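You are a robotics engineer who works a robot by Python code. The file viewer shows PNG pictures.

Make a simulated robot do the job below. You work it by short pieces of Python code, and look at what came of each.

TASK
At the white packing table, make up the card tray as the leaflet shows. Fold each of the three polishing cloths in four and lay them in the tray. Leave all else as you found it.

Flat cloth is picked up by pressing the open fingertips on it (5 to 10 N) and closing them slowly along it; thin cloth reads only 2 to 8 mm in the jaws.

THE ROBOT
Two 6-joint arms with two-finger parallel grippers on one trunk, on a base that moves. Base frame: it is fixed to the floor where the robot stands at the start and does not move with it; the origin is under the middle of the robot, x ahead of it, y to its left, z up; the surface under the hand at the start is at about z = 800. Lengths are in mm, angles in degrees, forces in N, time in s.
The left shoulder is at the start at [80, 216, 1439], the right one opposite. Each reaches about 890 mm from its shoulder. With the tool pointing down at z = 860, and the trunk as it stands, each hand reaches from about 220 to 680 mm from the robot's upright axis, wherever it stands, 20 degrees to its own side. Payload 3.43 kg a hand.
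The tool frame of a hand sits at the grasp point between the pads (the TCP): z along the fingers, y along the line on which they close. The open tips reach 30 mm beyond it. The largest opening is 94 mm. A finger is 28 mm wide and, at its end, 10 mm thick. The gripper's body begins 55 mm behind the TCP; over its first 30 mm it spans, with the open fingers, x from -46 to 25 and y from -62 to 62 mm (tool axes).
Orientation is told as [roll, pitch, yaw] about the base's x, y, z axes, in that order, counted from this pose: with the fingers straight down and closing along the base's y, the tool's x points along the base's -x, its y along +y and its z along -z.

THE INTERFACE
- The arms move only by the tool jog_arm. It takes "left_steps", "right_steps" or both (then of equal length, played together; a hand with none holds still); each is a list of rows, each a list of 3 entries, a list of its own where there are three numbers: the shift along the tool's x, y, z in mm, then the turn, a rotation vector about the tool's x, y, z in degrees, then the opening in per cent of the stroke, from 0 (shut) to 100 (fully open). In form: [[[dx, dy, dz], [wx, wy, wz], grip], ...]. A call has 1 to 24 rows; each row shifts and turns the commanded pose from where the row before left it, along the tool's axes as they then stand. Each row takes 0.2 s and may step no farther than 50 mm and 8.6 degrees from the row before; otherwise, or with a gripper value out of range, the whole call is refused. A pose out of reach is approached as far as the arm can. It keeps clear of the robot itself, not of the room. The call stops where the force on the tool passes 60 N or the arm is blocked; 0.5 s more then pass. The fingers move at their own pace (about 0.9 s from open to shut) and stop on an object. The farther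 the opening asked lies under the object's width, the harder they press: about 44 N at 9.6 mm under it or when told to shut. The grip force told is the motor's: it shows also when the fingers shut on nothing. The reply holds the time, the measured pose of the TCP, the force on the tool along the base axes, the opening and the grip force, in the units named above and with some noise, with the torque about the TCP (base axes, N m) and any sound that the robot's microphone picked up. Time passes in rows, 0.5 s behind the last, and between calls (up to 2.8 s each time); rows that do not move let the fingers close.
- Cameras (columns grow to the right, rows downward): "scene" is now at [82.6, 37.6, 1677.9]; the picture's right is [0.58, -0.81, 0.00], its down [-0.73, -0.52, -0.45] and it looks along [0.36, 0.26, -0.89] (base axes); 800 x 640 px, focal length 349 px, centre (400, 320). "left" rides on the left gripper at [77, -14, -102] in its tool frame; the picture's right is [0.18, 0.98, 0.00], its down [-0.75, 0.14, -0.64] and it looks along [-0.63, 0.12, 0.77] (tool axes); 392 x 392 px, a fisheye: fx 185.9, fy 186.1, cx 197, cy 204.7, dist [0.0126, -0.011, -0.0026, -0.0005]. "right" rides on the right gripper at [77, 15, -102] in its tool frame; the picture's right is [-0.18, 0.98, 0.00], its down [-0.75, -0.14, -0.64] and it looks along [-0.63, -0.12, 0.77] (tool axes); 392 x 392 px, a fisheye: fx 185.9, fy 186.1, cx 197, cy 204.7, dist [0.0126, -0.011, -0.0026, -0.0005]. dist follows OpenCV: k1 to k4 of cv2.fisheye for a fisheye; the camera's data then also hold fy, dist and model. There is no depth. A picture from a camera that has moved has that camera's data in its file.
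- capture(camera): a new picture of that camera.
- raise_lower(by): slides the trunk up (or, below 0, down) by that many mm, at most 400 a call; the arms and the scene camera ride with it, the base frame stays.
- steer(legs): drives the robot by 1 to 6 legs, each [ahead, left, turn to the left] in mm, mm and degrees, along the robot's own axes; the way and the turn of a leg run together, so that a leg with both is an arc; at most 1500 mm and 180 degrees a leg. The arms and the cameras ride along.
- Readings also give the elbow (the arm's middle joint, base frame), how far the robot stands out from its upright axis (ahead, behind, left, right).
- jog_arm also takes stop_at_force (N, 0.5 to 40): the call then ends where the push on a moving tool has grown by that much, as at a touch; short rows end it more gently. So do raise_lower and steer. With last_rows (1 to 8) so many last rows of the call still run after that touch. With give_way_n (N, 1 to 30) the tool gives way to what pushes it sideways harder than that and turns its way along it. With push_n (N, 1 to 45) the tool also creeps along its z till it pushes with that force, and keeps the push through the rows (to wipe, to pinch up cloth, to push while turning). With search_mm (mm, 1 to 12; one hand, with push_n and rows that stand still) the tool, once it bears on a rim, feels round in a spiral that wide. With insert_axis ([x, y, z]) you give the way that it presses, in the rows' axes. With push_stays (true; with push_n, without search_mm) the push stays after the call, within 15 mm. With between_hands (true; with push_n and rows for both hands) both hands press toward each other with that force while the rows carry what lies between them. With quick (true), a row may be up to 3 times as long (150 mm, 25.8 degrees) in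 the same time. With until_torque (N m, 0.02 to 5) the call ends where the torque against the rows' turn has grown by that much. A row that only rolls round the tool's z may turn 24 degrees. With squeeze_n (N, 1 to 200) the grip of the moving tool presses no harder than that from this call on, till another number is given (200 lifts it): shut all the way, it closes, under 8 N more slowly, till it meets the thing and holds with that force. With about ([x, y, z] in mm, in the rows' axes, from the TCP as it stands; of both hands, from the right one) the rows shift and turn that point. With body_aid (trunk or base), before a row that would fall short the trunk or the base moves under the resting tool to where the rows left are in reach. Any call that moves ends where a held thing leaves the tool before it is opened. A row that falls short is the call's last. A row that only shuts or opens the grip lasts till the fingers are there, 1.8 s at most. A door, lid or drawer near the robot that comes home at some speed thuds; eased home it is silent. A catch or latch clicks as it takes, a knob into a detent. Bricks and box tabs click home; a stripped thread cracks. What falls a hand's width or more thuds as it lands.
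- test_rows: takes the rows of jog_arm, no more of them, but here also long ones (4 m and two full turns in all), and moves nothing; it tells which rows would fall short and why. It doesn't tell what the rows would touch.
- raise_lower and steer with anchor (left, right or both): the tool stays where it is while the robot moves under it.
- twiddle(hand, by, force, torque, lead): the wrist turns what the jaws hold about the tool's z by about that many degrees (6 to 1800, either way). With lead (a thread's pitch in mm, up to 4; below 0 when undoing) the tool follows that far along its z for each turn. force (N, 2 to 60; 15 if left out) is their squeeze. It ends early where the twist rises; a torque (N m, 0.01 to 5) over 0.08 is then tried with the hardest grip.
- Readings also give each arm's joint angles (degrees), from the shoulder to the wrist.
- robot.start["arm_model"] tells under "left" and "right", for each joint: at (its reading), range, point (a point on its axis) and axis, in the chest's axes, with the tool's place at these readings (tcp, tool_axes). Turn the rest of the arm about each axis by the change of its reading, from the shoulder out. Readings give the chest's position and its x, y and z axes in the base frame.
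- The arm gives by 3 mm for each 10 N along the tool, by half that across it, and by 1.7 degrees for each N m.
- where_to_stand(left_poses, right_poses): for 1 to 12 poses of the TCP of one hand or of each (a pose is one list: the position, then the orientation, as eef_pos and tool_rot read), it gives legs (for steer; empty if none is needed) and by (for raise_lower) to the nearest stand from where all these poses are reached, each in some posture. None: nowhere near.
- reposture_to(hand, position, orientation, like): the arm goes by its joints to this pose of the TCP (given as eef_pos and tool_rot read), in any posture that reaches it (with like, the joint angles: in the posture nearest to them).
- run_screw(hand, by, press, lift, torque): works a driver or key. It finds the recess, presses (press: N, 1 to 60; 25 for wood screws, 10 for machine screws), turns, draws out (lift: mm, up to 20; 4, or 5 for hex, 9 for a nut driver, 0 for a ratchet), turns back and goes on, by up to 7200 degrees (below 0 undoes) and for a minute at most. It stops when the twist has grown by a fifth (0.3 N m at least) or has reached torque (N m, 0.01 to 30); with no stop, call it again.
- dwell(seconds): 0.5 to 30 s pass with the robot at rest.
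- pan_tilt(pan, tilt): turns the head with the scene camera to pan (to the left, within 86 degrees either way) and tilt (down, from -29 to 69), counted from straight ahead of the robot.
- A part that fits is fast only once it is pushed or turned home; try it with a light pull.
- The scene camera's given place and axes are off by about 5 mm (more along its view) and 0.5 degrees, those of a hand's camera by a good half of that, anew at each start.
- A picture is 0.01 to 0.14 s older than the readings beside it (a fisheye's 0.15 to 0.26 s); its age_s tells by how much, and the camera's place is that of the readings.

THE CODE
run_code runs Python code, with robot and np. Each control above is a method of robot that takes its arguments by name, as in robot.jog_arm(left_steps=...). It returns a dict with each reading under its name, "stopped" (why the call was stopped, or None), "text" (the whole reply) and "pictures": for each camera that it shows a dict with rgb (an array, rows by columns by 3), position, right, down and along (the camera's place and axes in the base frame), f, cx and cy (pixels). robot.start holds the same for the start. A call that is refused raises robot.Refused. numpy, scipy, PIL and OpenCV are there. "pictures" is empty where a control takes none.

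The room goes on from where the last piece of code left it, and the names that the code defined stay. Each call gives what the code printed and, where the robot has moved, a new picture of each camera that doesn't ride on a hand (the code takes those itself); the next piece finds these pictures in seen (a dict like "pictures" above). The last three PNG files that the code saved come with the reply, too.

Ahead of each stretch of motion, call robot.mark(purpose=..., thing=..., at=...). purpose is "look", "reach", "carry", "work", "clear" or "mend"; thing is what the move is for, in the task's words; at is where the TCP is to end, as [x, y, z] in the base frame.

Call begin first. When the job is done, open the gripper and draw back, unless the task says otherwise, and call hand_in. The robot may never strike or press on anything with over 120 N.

Request:
begin()

```text
The code runs in /workdir/runs/start0.
time_s: 0.0
left_eef_pos: [303.6, 390.8, 913.4]
left_tool_rot: [0.1, 0.0, -0.1]
left_ft_force: [0.0, 0.0, 0.0]
left_wrist_torque: [0.0, 0.0, 0.0]
left_grip_width: 94.1
left_finger_force: 0.1
left_joint angles: [38.1, -11.1, 0.0, 115.3, 0.0, -104.1, -38.2]
left_elbow: [54.0, 195.0, 1077.0]
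right_eef_pos: [496.9, 71.1, 970.8]
right_tool_rot: [0.0, 0.0, 0.0]
right_ft_force: [0.0, 0.0, 0.0]
right_wrist_torque: [0.0, 0.0, 0.0]
right_grip_width: 94.1
right_finger_force: 0.0
right_joint angles: [-34.5, 25.5, 0.0, 79.7, 0.0, -105.2, 34.6]
right_elbow: [236.0, -108.0, 1128.0]
trunk travel left (down, up): [-771.0, 69.0]
robot x, y, heading: [-1.0, -2.7, -0.1]
stands out: [550.0, 390.0, 450.0, 360.0]
chest position: [0.2, 0.1, 1439.2]
chest axes: [[1.0, 0.0, -0.0002], [0.0, 1.0, -0.0001], [0.0002, 0.0001, 1.0]]
head pan, tilt: [35.6, 63.3]
at 0 s; pictures: scene
```

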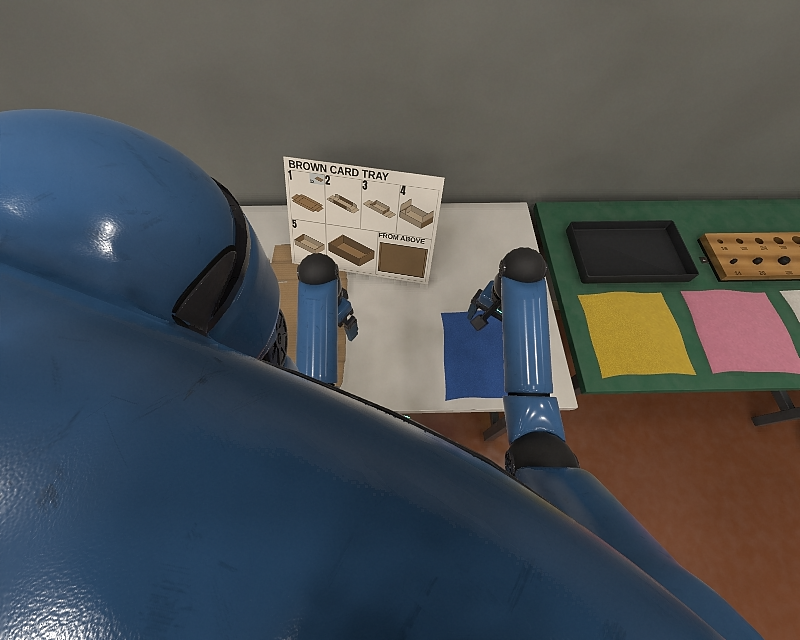

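```python
import json, os
from PIL import Image
s=robot.start
for k,v in s.items():
    if k not in('pictures','text'): print(k, v)
print(s['text'])
for k,v in s['pictures'].items():
    print(k,{a:(b if a!='rgb' else b.shape) for a,b in v.items()})
print([m for m in dir(robot) if not m.startswith('_')])
for c in ['left','right']:
    r=robot.capture(camera=c)
    p=r['pictures'][c]
    print({a:(b if a!='rgb' else b.shape) for a,b in p.items()})
    Image.fromarray(p['rgb']).resize((784,784),Image.LANCZOS).save(f'{c}.png')
im=Image.fromarray(s['pictures']['scene']['rgb']).crop((260,140,460,300)).resize((1200,960),Image.LANCZOS); im.save('leaf.png')
```

```text
stopped None
time_s 0.0
left_eef_pos [303.6, 390.8, 913.4]
left_tool_rot [0.1, 0.0, -0.1]
left_ft_force [0.0, 0.0, 0.0]
left_wrist_torque [0.0, 0.0, 0.0]
left_grip_width 94.1
left_finger_force 0.1
left_joint angles [38.1, -11.1, 0.0, 115.3, 0.0, -104.1, -38.2]
left_elbow [54.0, 195.0, 1077.0]
right_eef_pos [496.9, 71.1, 970.8]
right_tool_rot [0.0, 0.0, 0.0]
right_ft_force [0.0, 0.0, 0.0]
right_wrist_torque [0.0, 0.0, 0.0]
right_grip_width 94.1
right_finger_force 0.0
right_joint angles [-34.5, 25.5, 0.0, 79.7, 0.0, -105.2, 34.6]
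right_elbow [236.0, -108.0, 1128.0]
trunk travel left (down, up) [-771.0, 69.0]
robot x, y, heading [-1.0, -2.7, -0.1]
stands out [550.0, 390.0, 450.0, 360.0]
chest position [0.2, 0.1, 1439.2]
chest axes [[1.0, 0.0, -0.0002], [0.0, 1.0, -0.0001], [0.0002, 0.0001, 1.0]]
head pan, tilt [35.6, 63.3]
arm_model {'left': {'at': [38.06, -11.07, 0.0, 115.28, -0.03, -104.14, -38.22], 'range': [[-107.0, 107.0], [-66.0, 124.0], [0.0, 0.0], [2.0, 147.0], [-164.0, 164.0], [-115.0, 115.0], [-172.0, 172.0]], 'point': [[79.7, 215.5, 102.1], [79.8, 215.5, 0.2], [63.3, 202.6, -106.5], [53.6, 195.0, -362.6], [138.3, 261.4, -373.5], [303.2, 390.4, -320.4], [303.2, 390.5, -390.4]], 'axis': [[-0.0002, -0.0001, 1.0], [0.6165, -0.7874, 0.0], [0.0, 0.0, 0.0], [0.6165, -0.7874, 0.0], [-0.7632, -0.5976, -0.2457], [0.6166, -0.7873, -0.0005], [-0.0009, -0.0013, 1.0]], 'slides': [False, False, False, False, False, False, False], 'tcp': [303.3, 390.7, -525.4], 'tool_axes': [[-1.0, 0.0026, -0.0009], [0.0026, 1.0, 0.0013], [0.0009, 0.0013, -1.0]]}, 'right': {'at': [-34.54, 25.54, 0.0, 79.7, -0.03, -105.23, 34.56], 'range': [[-107.0, 107.0], [-66.0, 124.0], [0.0, 0.0], [2.0, 147.0], [-164.0, 164.0], [-115.0, 115.0], [-172.0, 172.0]], 'point': [[79.7, -215.8, 102.1], [79.8, -215.8, 0.2], [118.4, -189.2, -97.9], [236.1, -108.2, -310.8], [324.8, -47.1, -319.8], [496.5, 71.0, -263.0], [496.5, 71.0, -333.0]], 'axis': [[0.0002, 0.0001, -1.0], [0.5669, -0.8238, 0.0], [0.0, 0.0, 0.0], [0.5669, -0.8238, 0.0], [0.7947, 0.547, 0.2631], [0.5668, -0.8239, 0.0006], [0.0008, -0.0002, -1.0]], 'slides': [False, False, False, False, False, False, False], 'tcp': [496.6, 71.0, -468.0], 'tool_axes': [[-1.0, 0.0006, -0.0008], [0.0006, 1.0, -0.0002], [0.0008, -0.0002, -1.0]]}}
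time_s: 0.0
left_eef_pos: [303.6, 390.8, 913.4]
left_tool_rot: [0.1, 0.0, -0.1]
left_ft_force: [0.0, 0.0, 0.0]
left_wrist_torque: [0.0, 0.0, 0.0]
left_grip_width: 94.1
left_finger_force: 0.1
left_joint angles: [38.1, -11.1, 0.0, 115.3, 0.0, -104.1, -38.2]
left_elbow: [54.0, 195.0, 1077.0]
right_eef_pos: [496.9, 71.1, 970.8]
right_tool_rot: [0.0, 0.0, 0.0]
right_ft_force: [0.0, 0.0, 0.0]
right_wrist_torque: [0.0, 0.0, 0.0]
right_grip_width: 94.1
right_finger_force: 0.0
right_joint angles: [-34.5, 25.5, 0.0, 79.7, 0.0, -105.2, 34.6]
right_elbow: [236.0, -108.0, 1128.0]
trunk travel left (down, up): [-771.0, 69.0]
robot x, y, heading: [-1.0, -2.7, -0.1]
stands out: [550.0, 390.0, 450.0, 360.0]
chest position: [0.2, 0.1, 1439.2]
chest axes: [[1.0, 0.0, -0.0002], [0.0, 1.0, -0.0001], [0.0002, 0.0001, 1.0]]
head pan, tilt: [35.6, 63.3]
scene {'position': array([  82.6,   37.6, 1677.9]), 'right': array([ 0.5825, -0.8128,  0.    ]), 'down': array([-0.7264, -0.5205, -0.4488]), 'along': array([ 0.3648,  0.2614, -0.8937]), 'f': 348.7, 'cx': 400.0, 'cy': 320.0, 'age_s': 0.025, 'rgb': (640, 800, 3)}
right {'position': array([ 419.5,   86.1, 1071.8]), 'right': array([1.852e-01, 9.827e-01, 1.000e-04]), 'down': array([ 0.7524, -0.1418,  0.6433]), 'along': array([ 0.6321, -0.119 , -0.7657]), 'f': 185.9, 'cx': 197.0, 'cy': 204.7, 'fy': 186.1, 'dist': array([ 0.0126, -0.011 , -0.0026, -0.0005]), 'model': 'fisheye', 'age_s': 0.187, 'rgb': (392, 392, 3)}
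left {'position': array([ 225.9,  377.3, 1015.7]), 'right': array([-0.1813,  0.9835,  0.001 ]), 'down': array([0.7528, 0.1381, 0.6437]), 'along': array([ 0.6328,  0.1175, -0.7653]), 'f': 185.9, 'cx': 197.0, 'cy': 204.7, 'fy': 186.1, 'dist': array([ 0.0126, -0.011 , -0.0026, -0.0005]), 'model': 'fisheye', 'age_s': 0.184, 'rgb': (392, 392, 3)}
['Refused', 'start']
{'position': array([ 225.9,  377.4, 1015.7]), 'right': array([-0.1813,  0.9835,  0.001 ]), 'down': array([0.7528, 0.1381, 0.6436]), 'along': array([ 0.6328,  0.1175, -0.7653]), 'f': 185.9, 'cx': 197.0, 'cy': 204.7, 'fy': 186.1, 'dist': array([ 0.0126, -0.011 , -0.0026, -0.0005]), 'model': 'fisheye', 'age_s': 0.176, 'rgb': (392, 392, 3)}
{'position': array([ 419.5,   86.1, 1071.8]), 'right': array([1.852e-01, 9.827e-01, 1.000e-04]), 'down': array([ 0.7524, -0.1418,  0.6433]), 'along': array([ 0.6321, -0.119 , -0.7657]), 'f': 185.9, 'cx': 197.0, 'cy': 204.7, 'fy': 186.1, 'dist': array([ 0.0126, -0.011 , -0.0026, -0.0005]), 'model': 'fisheye', 'age_s': 0.167, 'rgb': (392, 392, 3)}
at 4 s; pictures: left.png, right.png, leaf.png
```

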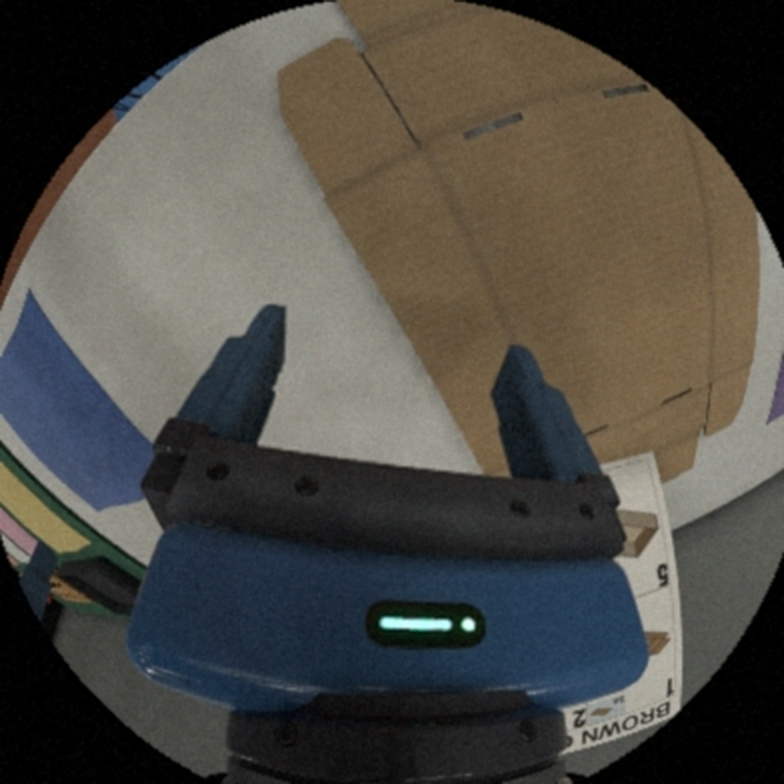

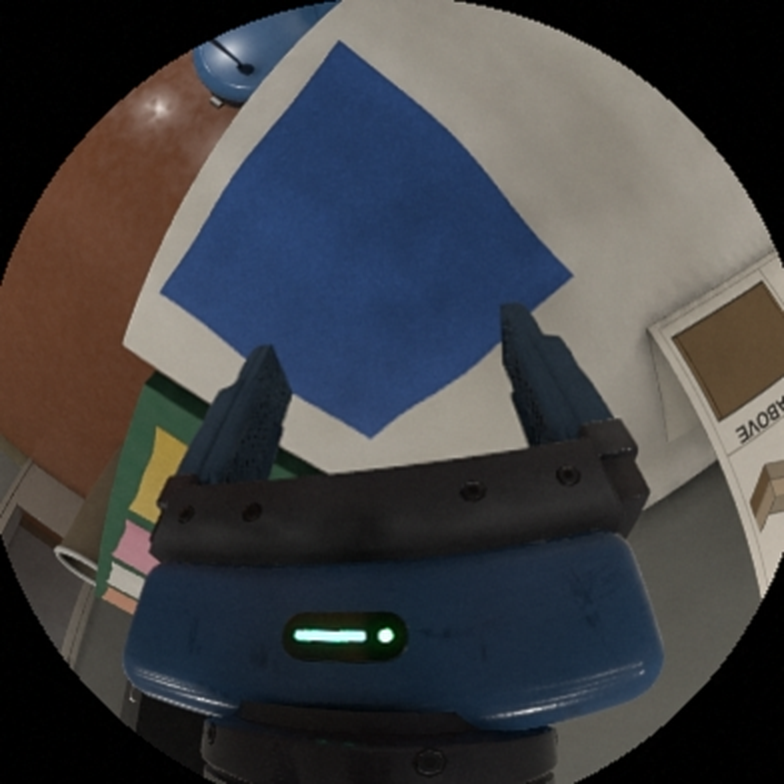

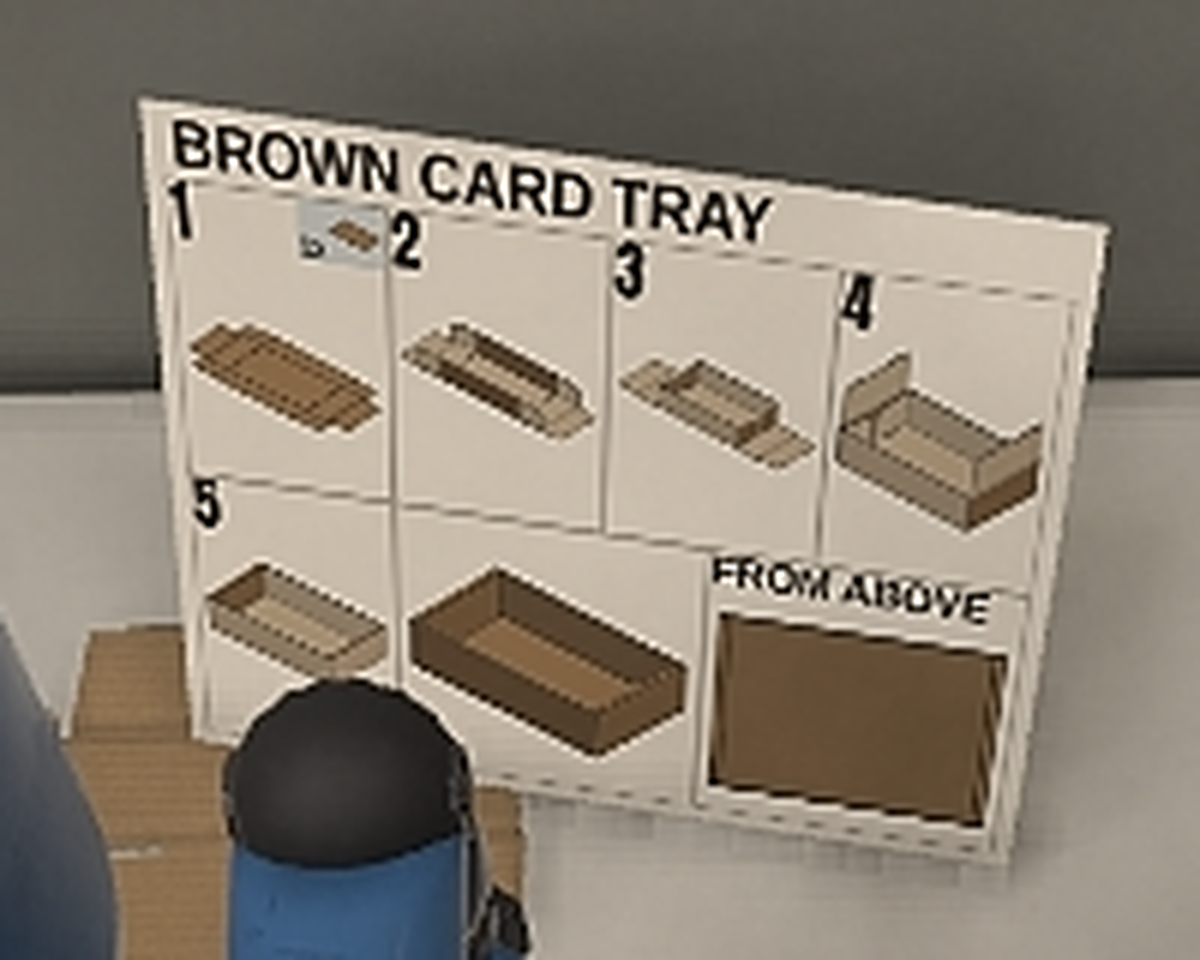

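```python
import cv2
from scipy.spatial.transform import Rotation as Rot
def proj(p,P):
    P=np.asarray(P,float); d=P-p['position']
    x=d@p['right']; y=d@p['down']; z=d@p['along']
    if p.get('model')=='fisheye':
        r=np.hypot(x,y); th=np.arctan2(r,z); k=p['dist']
        td=th*(1+k[0]*th**2+k[1]*th**4+k[2]*th**6+k[3]*th**8)
        sc=td/np.maximum(r,1e-9)
        u=p['f']*x*sc+p['cx']; v=p['fy']*y*sc+p['cy']
        bad=th>1.35
    else:
        u=p['f']*x/np.maximum(z,1e-6)+p['cx']; v=p['f']*y/np.maximum(z,1e-6)+p['cy']; bad=z<=1
    return np.stack([np.where(bad,-1e4,u),np.where(bad,-1e4,v)],-1)
def ray(p,u,v):
    if p.get('model')=='fisheye':
        a=(u-p['cx'])/p['f']; b=(v-p['cy'])/p['fy']; td=np.hypot(a,b); th=td; k=p['dist']
        for _ in range(20):
            th=td/(1+k[0]*th**2+k[1]*th**4+k[2]*th**6+k[3]*th**8)
        s=np.sin(th)/max(td,1e-9); d=np.array([a*s,b*s,np.cos(th)])
    else:
        d=np.array([(u-p['cx'])/p['f'],(v-p['cy'])/p['f'],1.0])
    w=d[0]*p['right']+d[1]*p['down']+d[2]*p['along']
    return w/np.linalg.norm(w)
def hit(p,u,v,z=800):
    w=ray(p,u,v); t=(z-p['position'][2])/w[2]; return p['position']+t*w
def tri(obs):
    A=np.zeros((3,3)); b=np.zeros(3)
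    for p,u,v in obs:
        w=ray(p,u,v); M=np.eye(3)-np.outer(w,w); A+=M; b+=M@p['position']
    X=np.linalg.solve(A,b)
    return X,[float(np.linalg.norm(np.cross(X-p['position'],ray(p,u,v)))) for p,u,v in obs]
S0=robot.start['pictures']
sc=S0['scene']
for n,(u,v) in dict(tfr=(577,408),tfl=(410,412),tbr=(526,203),tbl=(245,206),b1=(441,313),b2=(445,399),b3=(503,397),lfr=(428,284)).items():
    print(n,hit(sc,u,v).round(1))
rr=S0['right']
for n,(u,v) in dict(tfr=(124,344),b1=(573,274),b2=(339,41),b3=(161,292),b4=(370,437)).items():
    print(n,hit(rr,u/2,v/2).round(1))
print(tri([(sc,577,408),(rr,62,172)]),tri([(sc,441,313),(rr,286.5,137)]),tri([(sc,445,399),(rr,169.5,20.5)]))
```

```text
tfr [ 498.6 -208.7  800. ]
tfl [247.3 125.  800. ]
tbr [1050.2  205.8  800. ]
tbl [486.1 969.4 800. ]
b1 [527.  212.5 800. ]
b2 [325.5  71.6 800. ]
b3 [415.5 -45.2 800. ]
lfr [586.7 296.5 800. ]
tfr [ 510.5 -204.8  800. ]
b1 [530.7 212.  800. ]
b2 [330.7  66.5 800. ]
b3 [ 475.6 -130.4  800. ]
b4 [675.5  13.  800. ]
(array([ 509.02355746, -213.11132119,  789.28520627]), [4.892701525904618, 4.892701525904401]) (array([532.10367649, 214.49230324, 792.99009259]), [1.425862009835985, 1.4258620098360186]) (array([327.92625544,  68.96983626, 793.2000261 ]), [2.975498616721421, 2.9754986167214033])
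at 4 s; pictures: none, as the robot has not moved
```

```python
TH=np.radians(36.3)
def setframe(th):
    global TH,EA,EL
    TH=th; EA=np.array([np.cos(th),np.sin(th),0]); EL=np.array([-np.sin(th),np.cos(th),0])
setframe(TH)
def T2B(a,l,z): return a*EA+l*EL+np.array([0,0,z])
def B2T(P): P=np.asarray(P,float); return np.array([P@EA,P@EL,P[2]])
from PIL import ImageDraw
def ortho(p,a0,a1,l0,l1,z=800,s=1.0,grid=50,name=None):
    # picture: up = +a, left = +l
    A=np.arange(a1,a0,-1/s); L=np.arange(l1,l0,-1/s)
    AA,LL=np.meshgrid(A,L,indexing='ij')
    P=AA[...,None]*EA+LL[...,None]*EL+np.array([0,0,z])
    uv=proj(p,P).astype(np.float32)
    im=cv2.remap(p['rgb'],uv[...,0]-0.5*0,uv[...,1]-0.5*0,cv2.INTER_CUBIC)
    I=Image.fromarray(im)
    if grid:
        d=ImageDraw.Draw(I,'RGBA')
        for a in np.arange(np.ceil(a0/grid)*grid,a1,grid):
            y=(a1-a)*s; d.line([(0,y),(I.width,y)],fill=(255,255,0,50)); d.text((2,y),str(int(a)),fill=(255,0,0,255))
        for l in np.arange(np.ceil(l0/grid)*grid,l1,grid):
            x=(l1-l)*s; d.line([(x,0),(x,I.height)],fill=(255,255,0,50)); d.text((x+1,2),str(int(l)),fill=(255,0,0,255))
    if name: I.save(name)
    return I
ortho(sc,200,1100,-900,700,s=0.8,grid=100,name='o1.png')
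ortho(S0['left'],200,1000,-300,800,s=1,grid=100,name='o2.png')
```

```text
at 4 s; pictures: o1.png, o2.png
```

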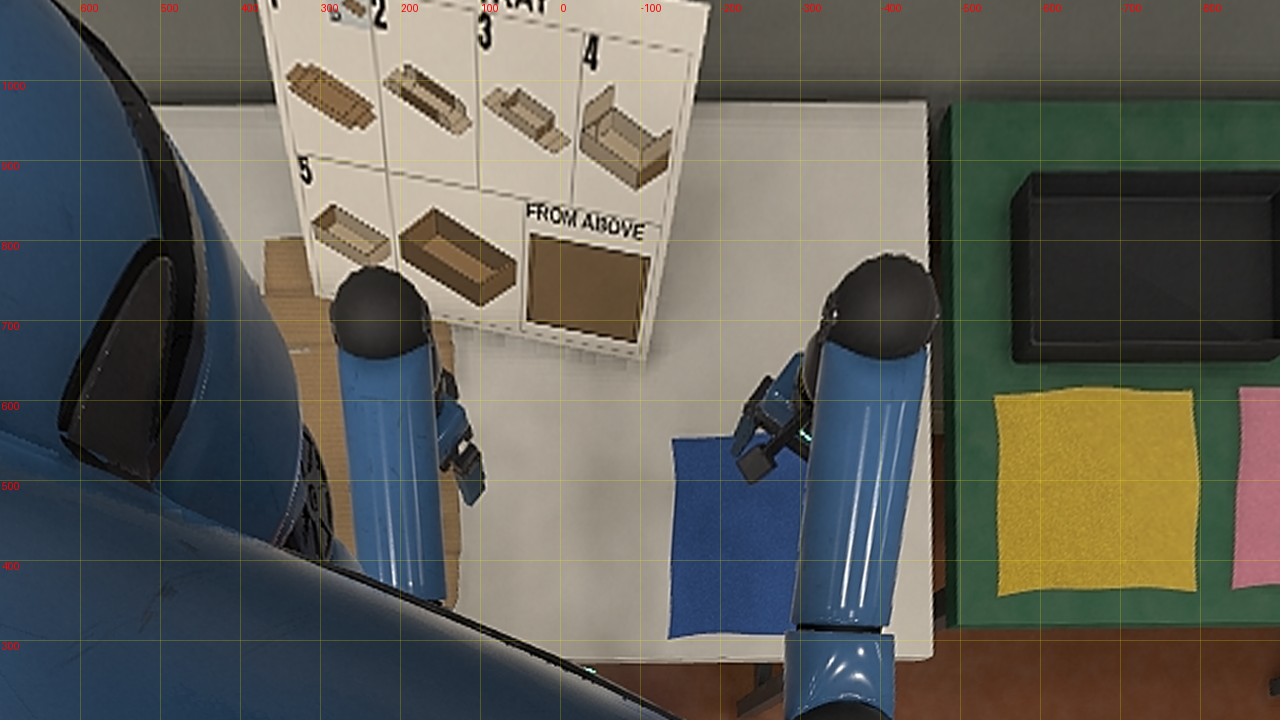

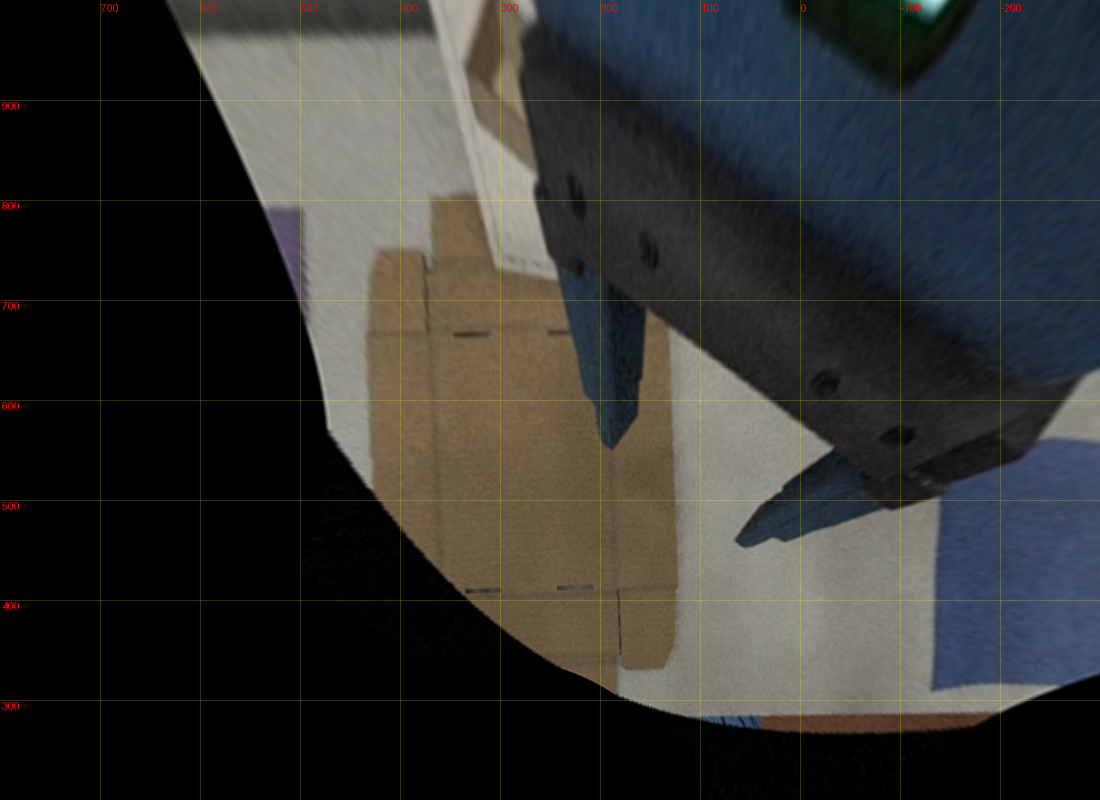

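```python
robot.mark(purpose="look",thing="white packing table",at=[303.6,390.8,913.4])
r=robot.pan_tilt(pan=80,tilt=40)
print(r['text'])
```

```text
time_s: 6.4
left_eef_pos: [303.6, 390.9, 913.4]
left_tool_rot: [0.1, 0.0, -0.1]
left_ft_force: [0.0, 0.0, 0.0]
left_wrist_torque: [0.0, 0.0, 0.0]
left_grip_width: 94.1
left_finger_force: 0.0
left_joint angles: [38.1, -11.1, 0.0, 115.3, 0.0, -104.1, -38.2]
left_elbow: [54.0, 195.0, 1077.0]
right_eef_pos: [496.9, 71.2, 970.8]
right_tool_rot: [0.0, 0.0, 0.0]
right_ft_force: [0.0, 0.0, 0.0]
right_wrist_torque: [0.0, 0.0, 0.0]
right_grip_width: 94.1
right_finger_force: 0.0
right_joint angles: [-34.5, 25.5, 0.0, 79.7, 0.0, -105.2, 34.6]
right_elbow: [236.0, -108.0, 1128.0]
trunk travel left (down, up): [-771.0, 69.0]
robot x, y, heading: [-1.0, -2.7, -0.1]
stands out: [550.0, 390.0, 450.0, 360.0]
chest position: [0.2, 0.2, 1439.2]
chest axes: [[1.0, 0.0, -0.0001], [0.0, 1.0, -0.0001], [0.0001, 0.0001, 1.0]]
head pan, tilt: [80.1, 40.0]
at 7 s; pictures: scene
```

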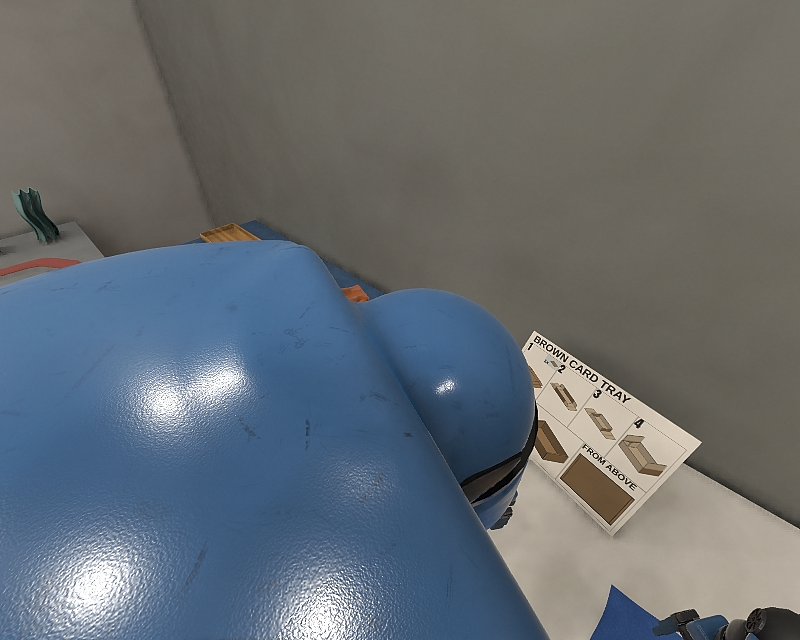

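```python
ST={}
def upd(r):
    for k,v in r.items():
        if k not in('pictures','text'): ST[k]=v
    return r
upd(r)
def leg_to(a,l,hd=None):
    x,y,h=ST['robot x, y, heading']
    if hd is None: hd=np.degrees(TH)
    P=T2B(a,l,0)[:2]-np.array([x,y]); phi=np.radians(hd-h); ang=np.radians(h)+phi/2
    k=1 if abs(phi)<1e-4 else (phi/2)/np.sin(phi/2)
    v=k*np.array([P[0]*np.cos(ang)+P[1]*np.sin(ang),-P[0]*np.sin(ang)+P[1]*np.cos(ang)])
    return [float(v[0]),float(v[1]),float(hd-h)]
lg=leg_to(-10,275); print(lg)
robot.mark(purpose="reach",thing="card tray blank",at=T2B(294,666,913).round().tolist())
r=upd(robot.steer(legs=[lg])); print(r['text'])
r=upd(robot.pan_tilt(pan=0,tilt=58))
```

```text
[-95.19531504598613, 264.8054786796432, 36.4]
time_s: 10.3
left_eef_pos: [-158.8, 708.3, 913.0]
left_tool_rot: [0.0, 0.0, 36.4]
left_ft_force: [0.3, 1.1, -0.6]
left_wrist_torque: [-0.02, -0.26, 0.06]
left_grip_width: 94.1
left_finger_force: 0.0
left_joint angles: [38.1, -11.1, 0.0, 115.3, 0.0, -104.1, -38.2]
left_elbow: [-242.0, 402.0, 1077.0]
right_eef_pos: [186.8, 566.8, 970.9]
right_tool_rot: [-0.1, 0.0, 36.5]
right_ft_force: [0.8, -0.9, -1.1]
right_wrist_torque: [0.1, 0.06, 0.15]
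right_grip_width: 94.1
right_finger_force: 0.2
right_joint angles: [-34.5, 25.5, 0.0, 79.7, 0.0, -105.2, 34.6]
right_elbow: [85.0, 267.0, 1128.0]
trunk travel left (down, up): [-771.0, 69.0]
robot x, y, heading: [-168.8, 215.8, 36.6]
stands out: [550.0, 390.0, 450.0, 370.0]
chest position: [-170.2, 214.2, 1439.2]
chest axes: [[0.8032, 0.5957, 0.0001], [-0.5957, 0.8032, -0.0012], [-0.0008, 0.0009, 1.0]]
head pan, tilt: [80.1, 40.0]
at 13 s; pictures: scene
```

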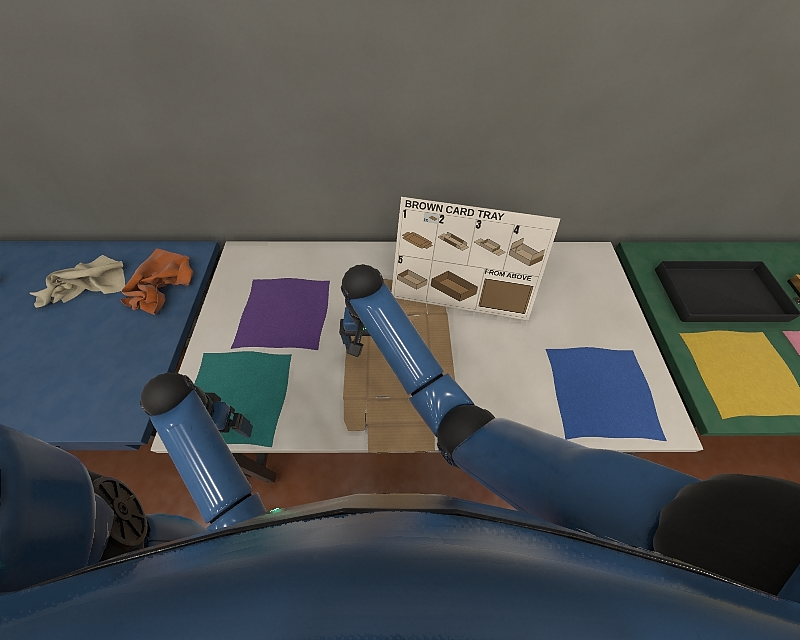

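```python
sc1=seen['scene']
def cap(c):
    r=robot.capture(camera=c); return r['pictures'][c]
def show(p,name,box=None,k=2):
    I=Image.fromarray(p['rgb'])
    if box: I=I.crop(box)
    I.resize((int(I.width*k),int(I.height*k)),Image.LANCZOS).save(name)
R1=cap('right'); L1=cap('left')
ortho(sc1,200,1050,-500,1000,s=1,grid=100,name='o1.png')
show(R1,'right.png',k=2.3)
show(sc1,'leaf.png',(380,185,580,335),7)
print(B2T(sc1['position']),B2T(R1['position']))
```

```text
[  90.87551293  272.35735927 1684.2       ] [ 409.14263581  359.6872997  1071.7       ]
at 16 s; pictures: o1.png, right.png, leaf.png
```

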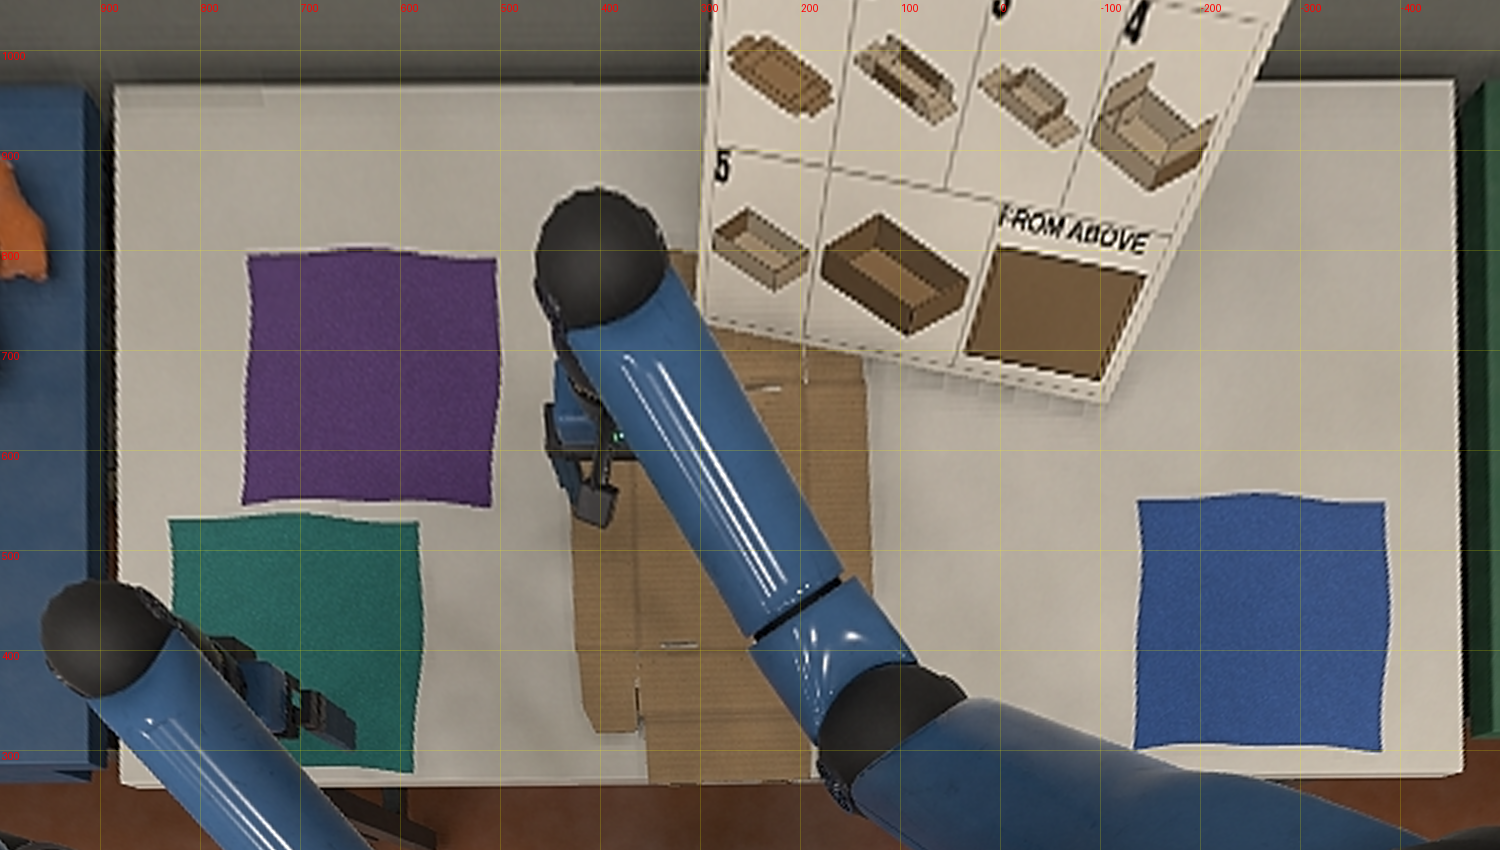

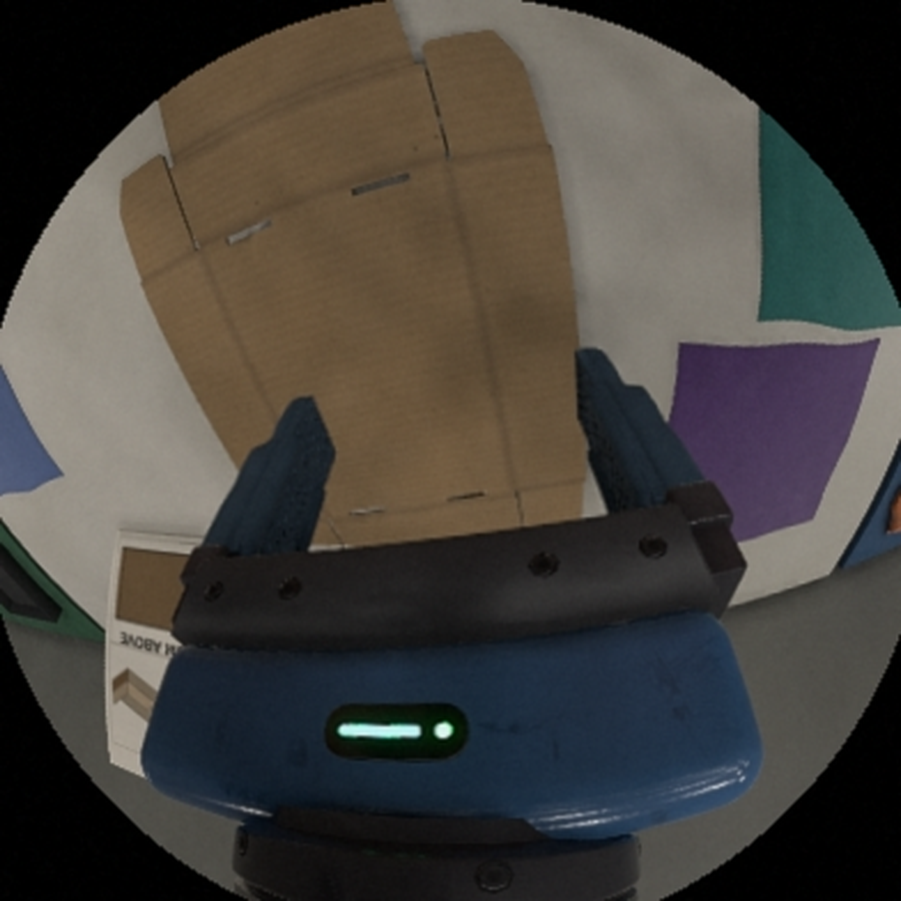

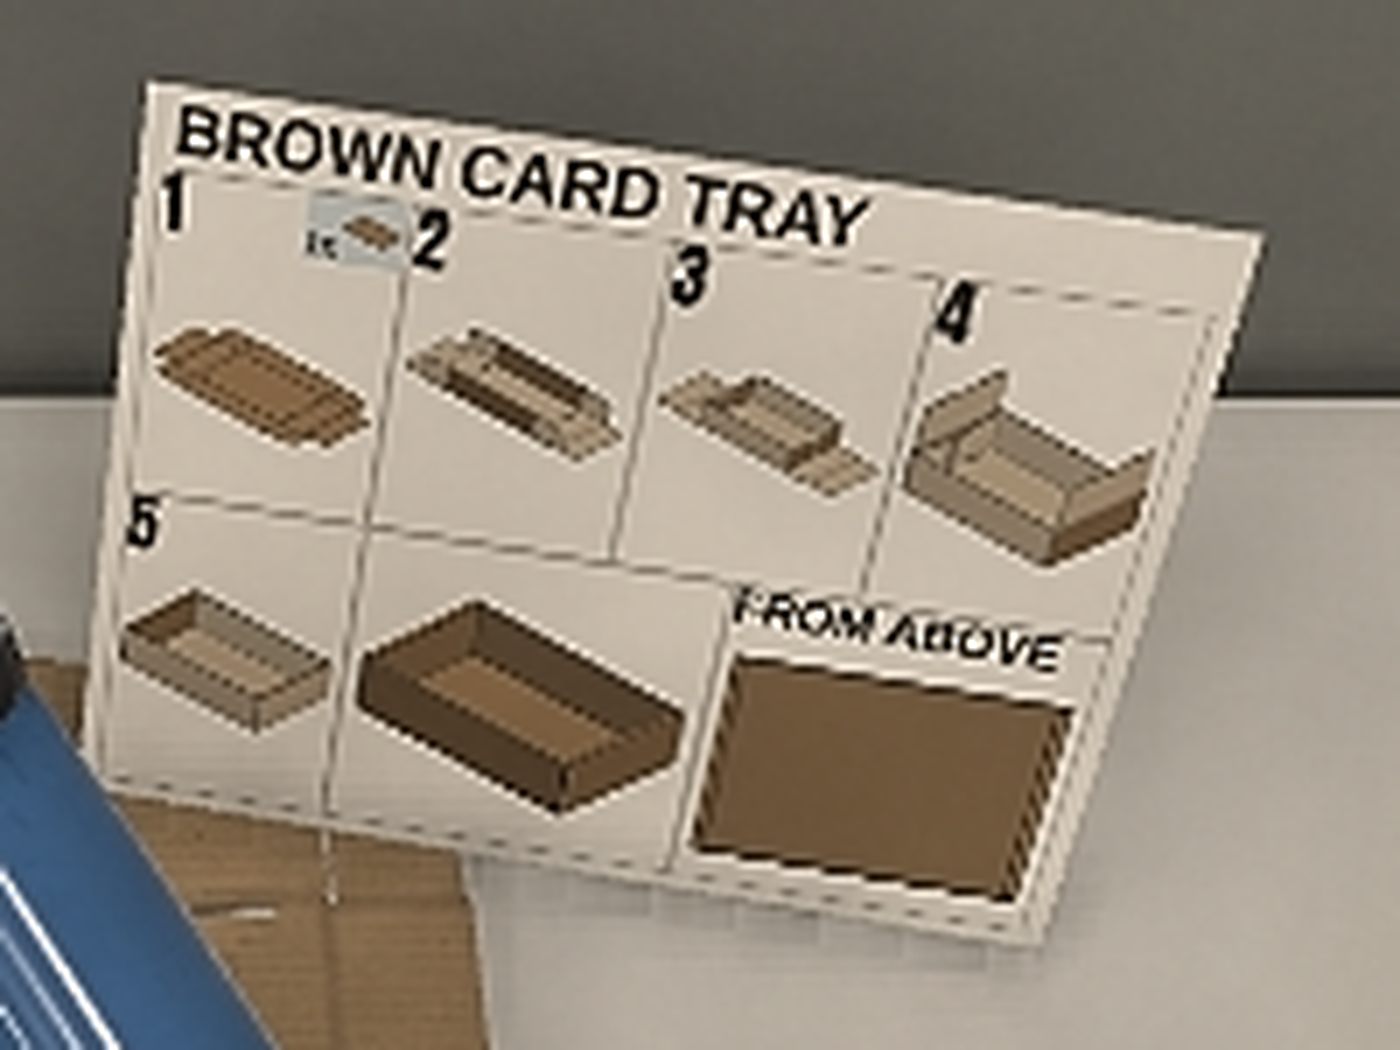

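```python
ortho(R1,240,760,90,470,z=800,s=2.4,grid=20,name='o1.png')
ortho(S0['left'],280,830,90,470,z=800,s=2.2,grid=20,name='o2.png')
for n,o in dict(TL=((284,156.5),(401.3,196.8)),TR=((444.8,177.8),(560.7,218.4)),BR=((428,283.5),(528.8,320)),BL=((292.5,263),(392,297.5))).items():
    X,e=tri([(sc,*o[0]),(sc1,*o[1])]); print(n,B2T(X).round(1),np.round(e,1))
X,e=tri([(sc,577,408),(sc1,703,450)]); print(B2T(X),e)
X,e=tri([(sc,441,313),(sc1,546.5,348)]); print(B2T(X),e)
show(R1,'right.png',(40,0,270,160),6)
```

```text
TL [ 879.8  274.2 1056.7] [0.9 0.9]
TR [ 795.5 -138.8 1058.5] [0.5 0.5]
BR [ 645.9 -108.   803.3] [1.7 1.7]
BL [723.4 301.4 805.7] [1.4 1.4]
[ 278.72082497 -466.23278304  794.19639332] [0.7845504961176178, 0.7845504961177641]
[ 550.32703885 -140.50159046  802.04349336] [0.7354688405403097, 0.7354688405401479]
at 16 s; pictures: o1.png, o2.png, right.png
```

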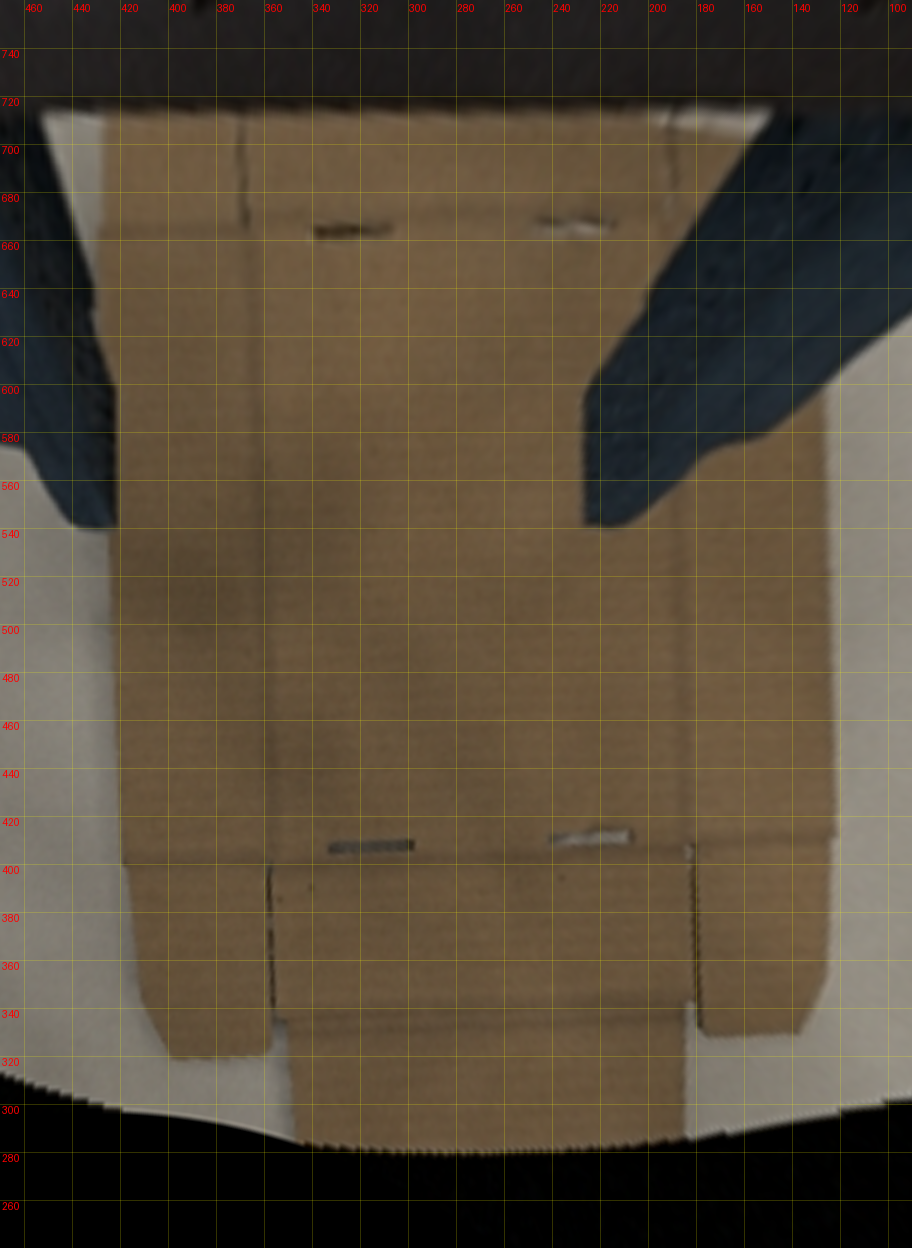

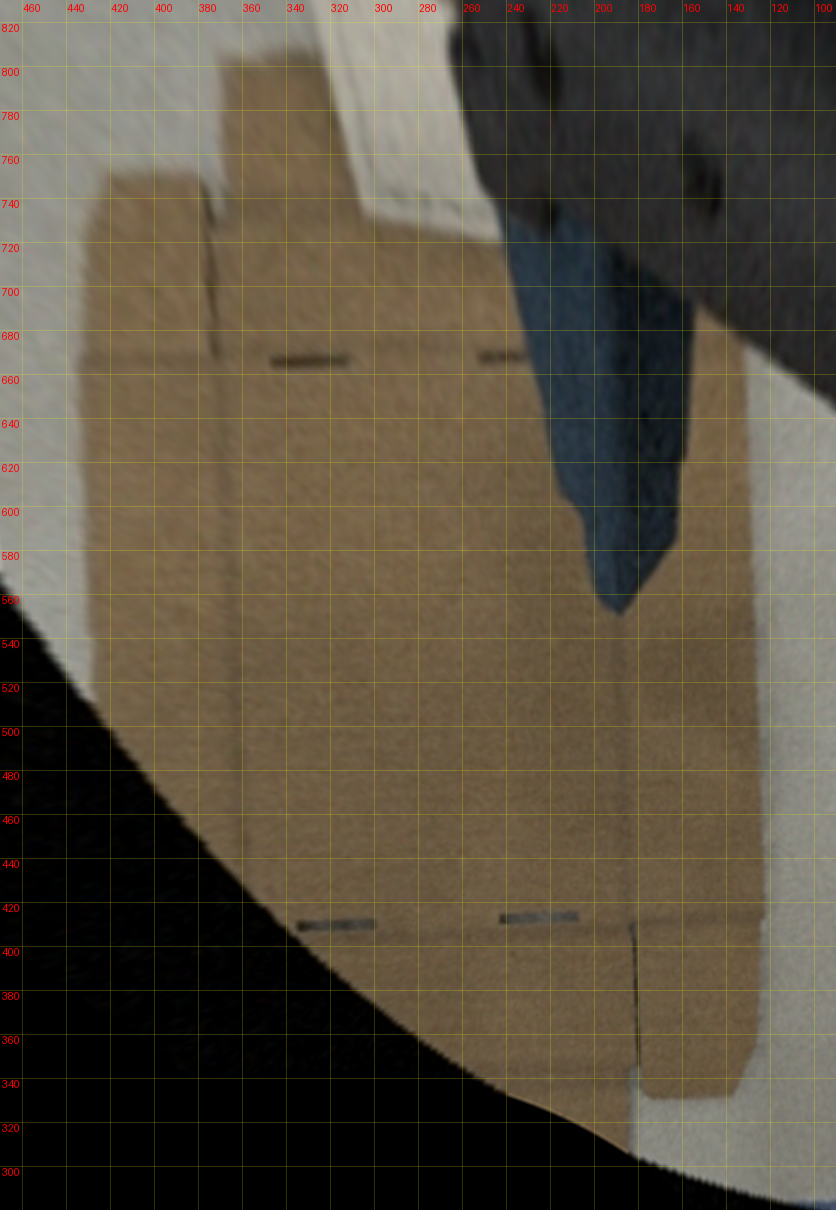

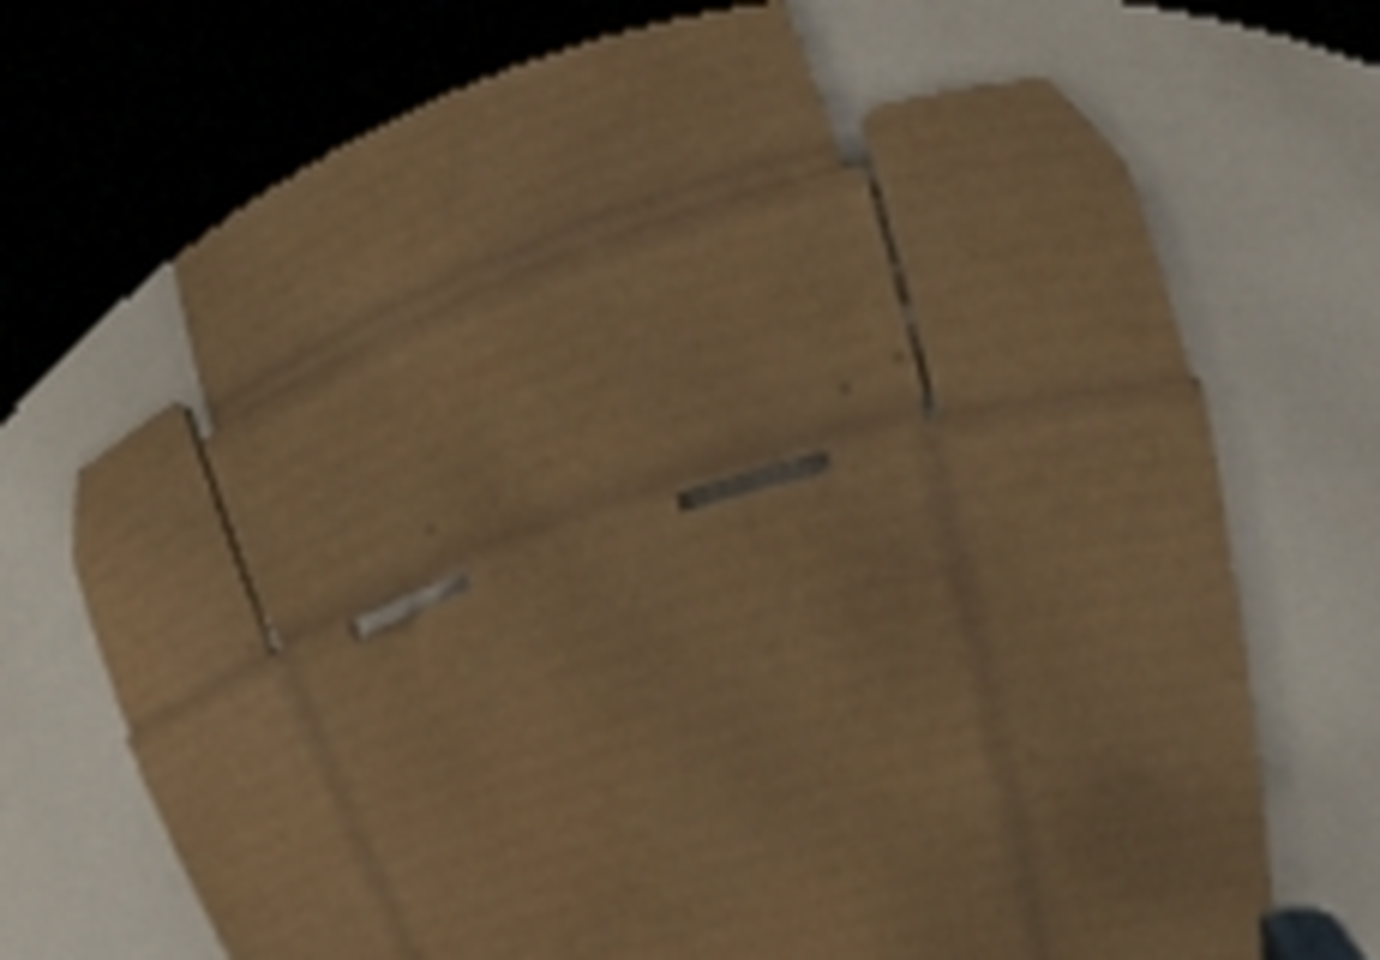

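```python
def avg(c,n=6):
    ps=[cap(c) for _ in range(n)]
    p=dict(ps[-1]); p['rgb']=np.mean([q['rgb'].astype(float) for q in ps],0).round().astype(np.uint8); 
    for k in('position','right','down','along'): p[k]=np.mean([q[k] for q in ps],0)
    return p
def gam(p,g=0.6):
    q=dict(p); q['rgb']=(255*(p['rgb']/255.)**g).astype(np.uint8); return q
L1=avg('left',3)
show(gam(L1,0.55),'left.png',(60,130,330,300),5)
I=Image.new('RGB',(1500,750))
I.paste(Image.fromarray(gam(sc1)['rgb']).crop((185,370,260,445)).resize((750,750),Image.LANCZOS),(0,0))
I.paste(Image.fromarray(gam(sc)['rgb']).crop((455,270,530,345)).resize((750,750),Image.LANCZOS),(750,0)); I.save('o1.png')
```

```text
at 20 s; pictures: left.png, o1.png
```

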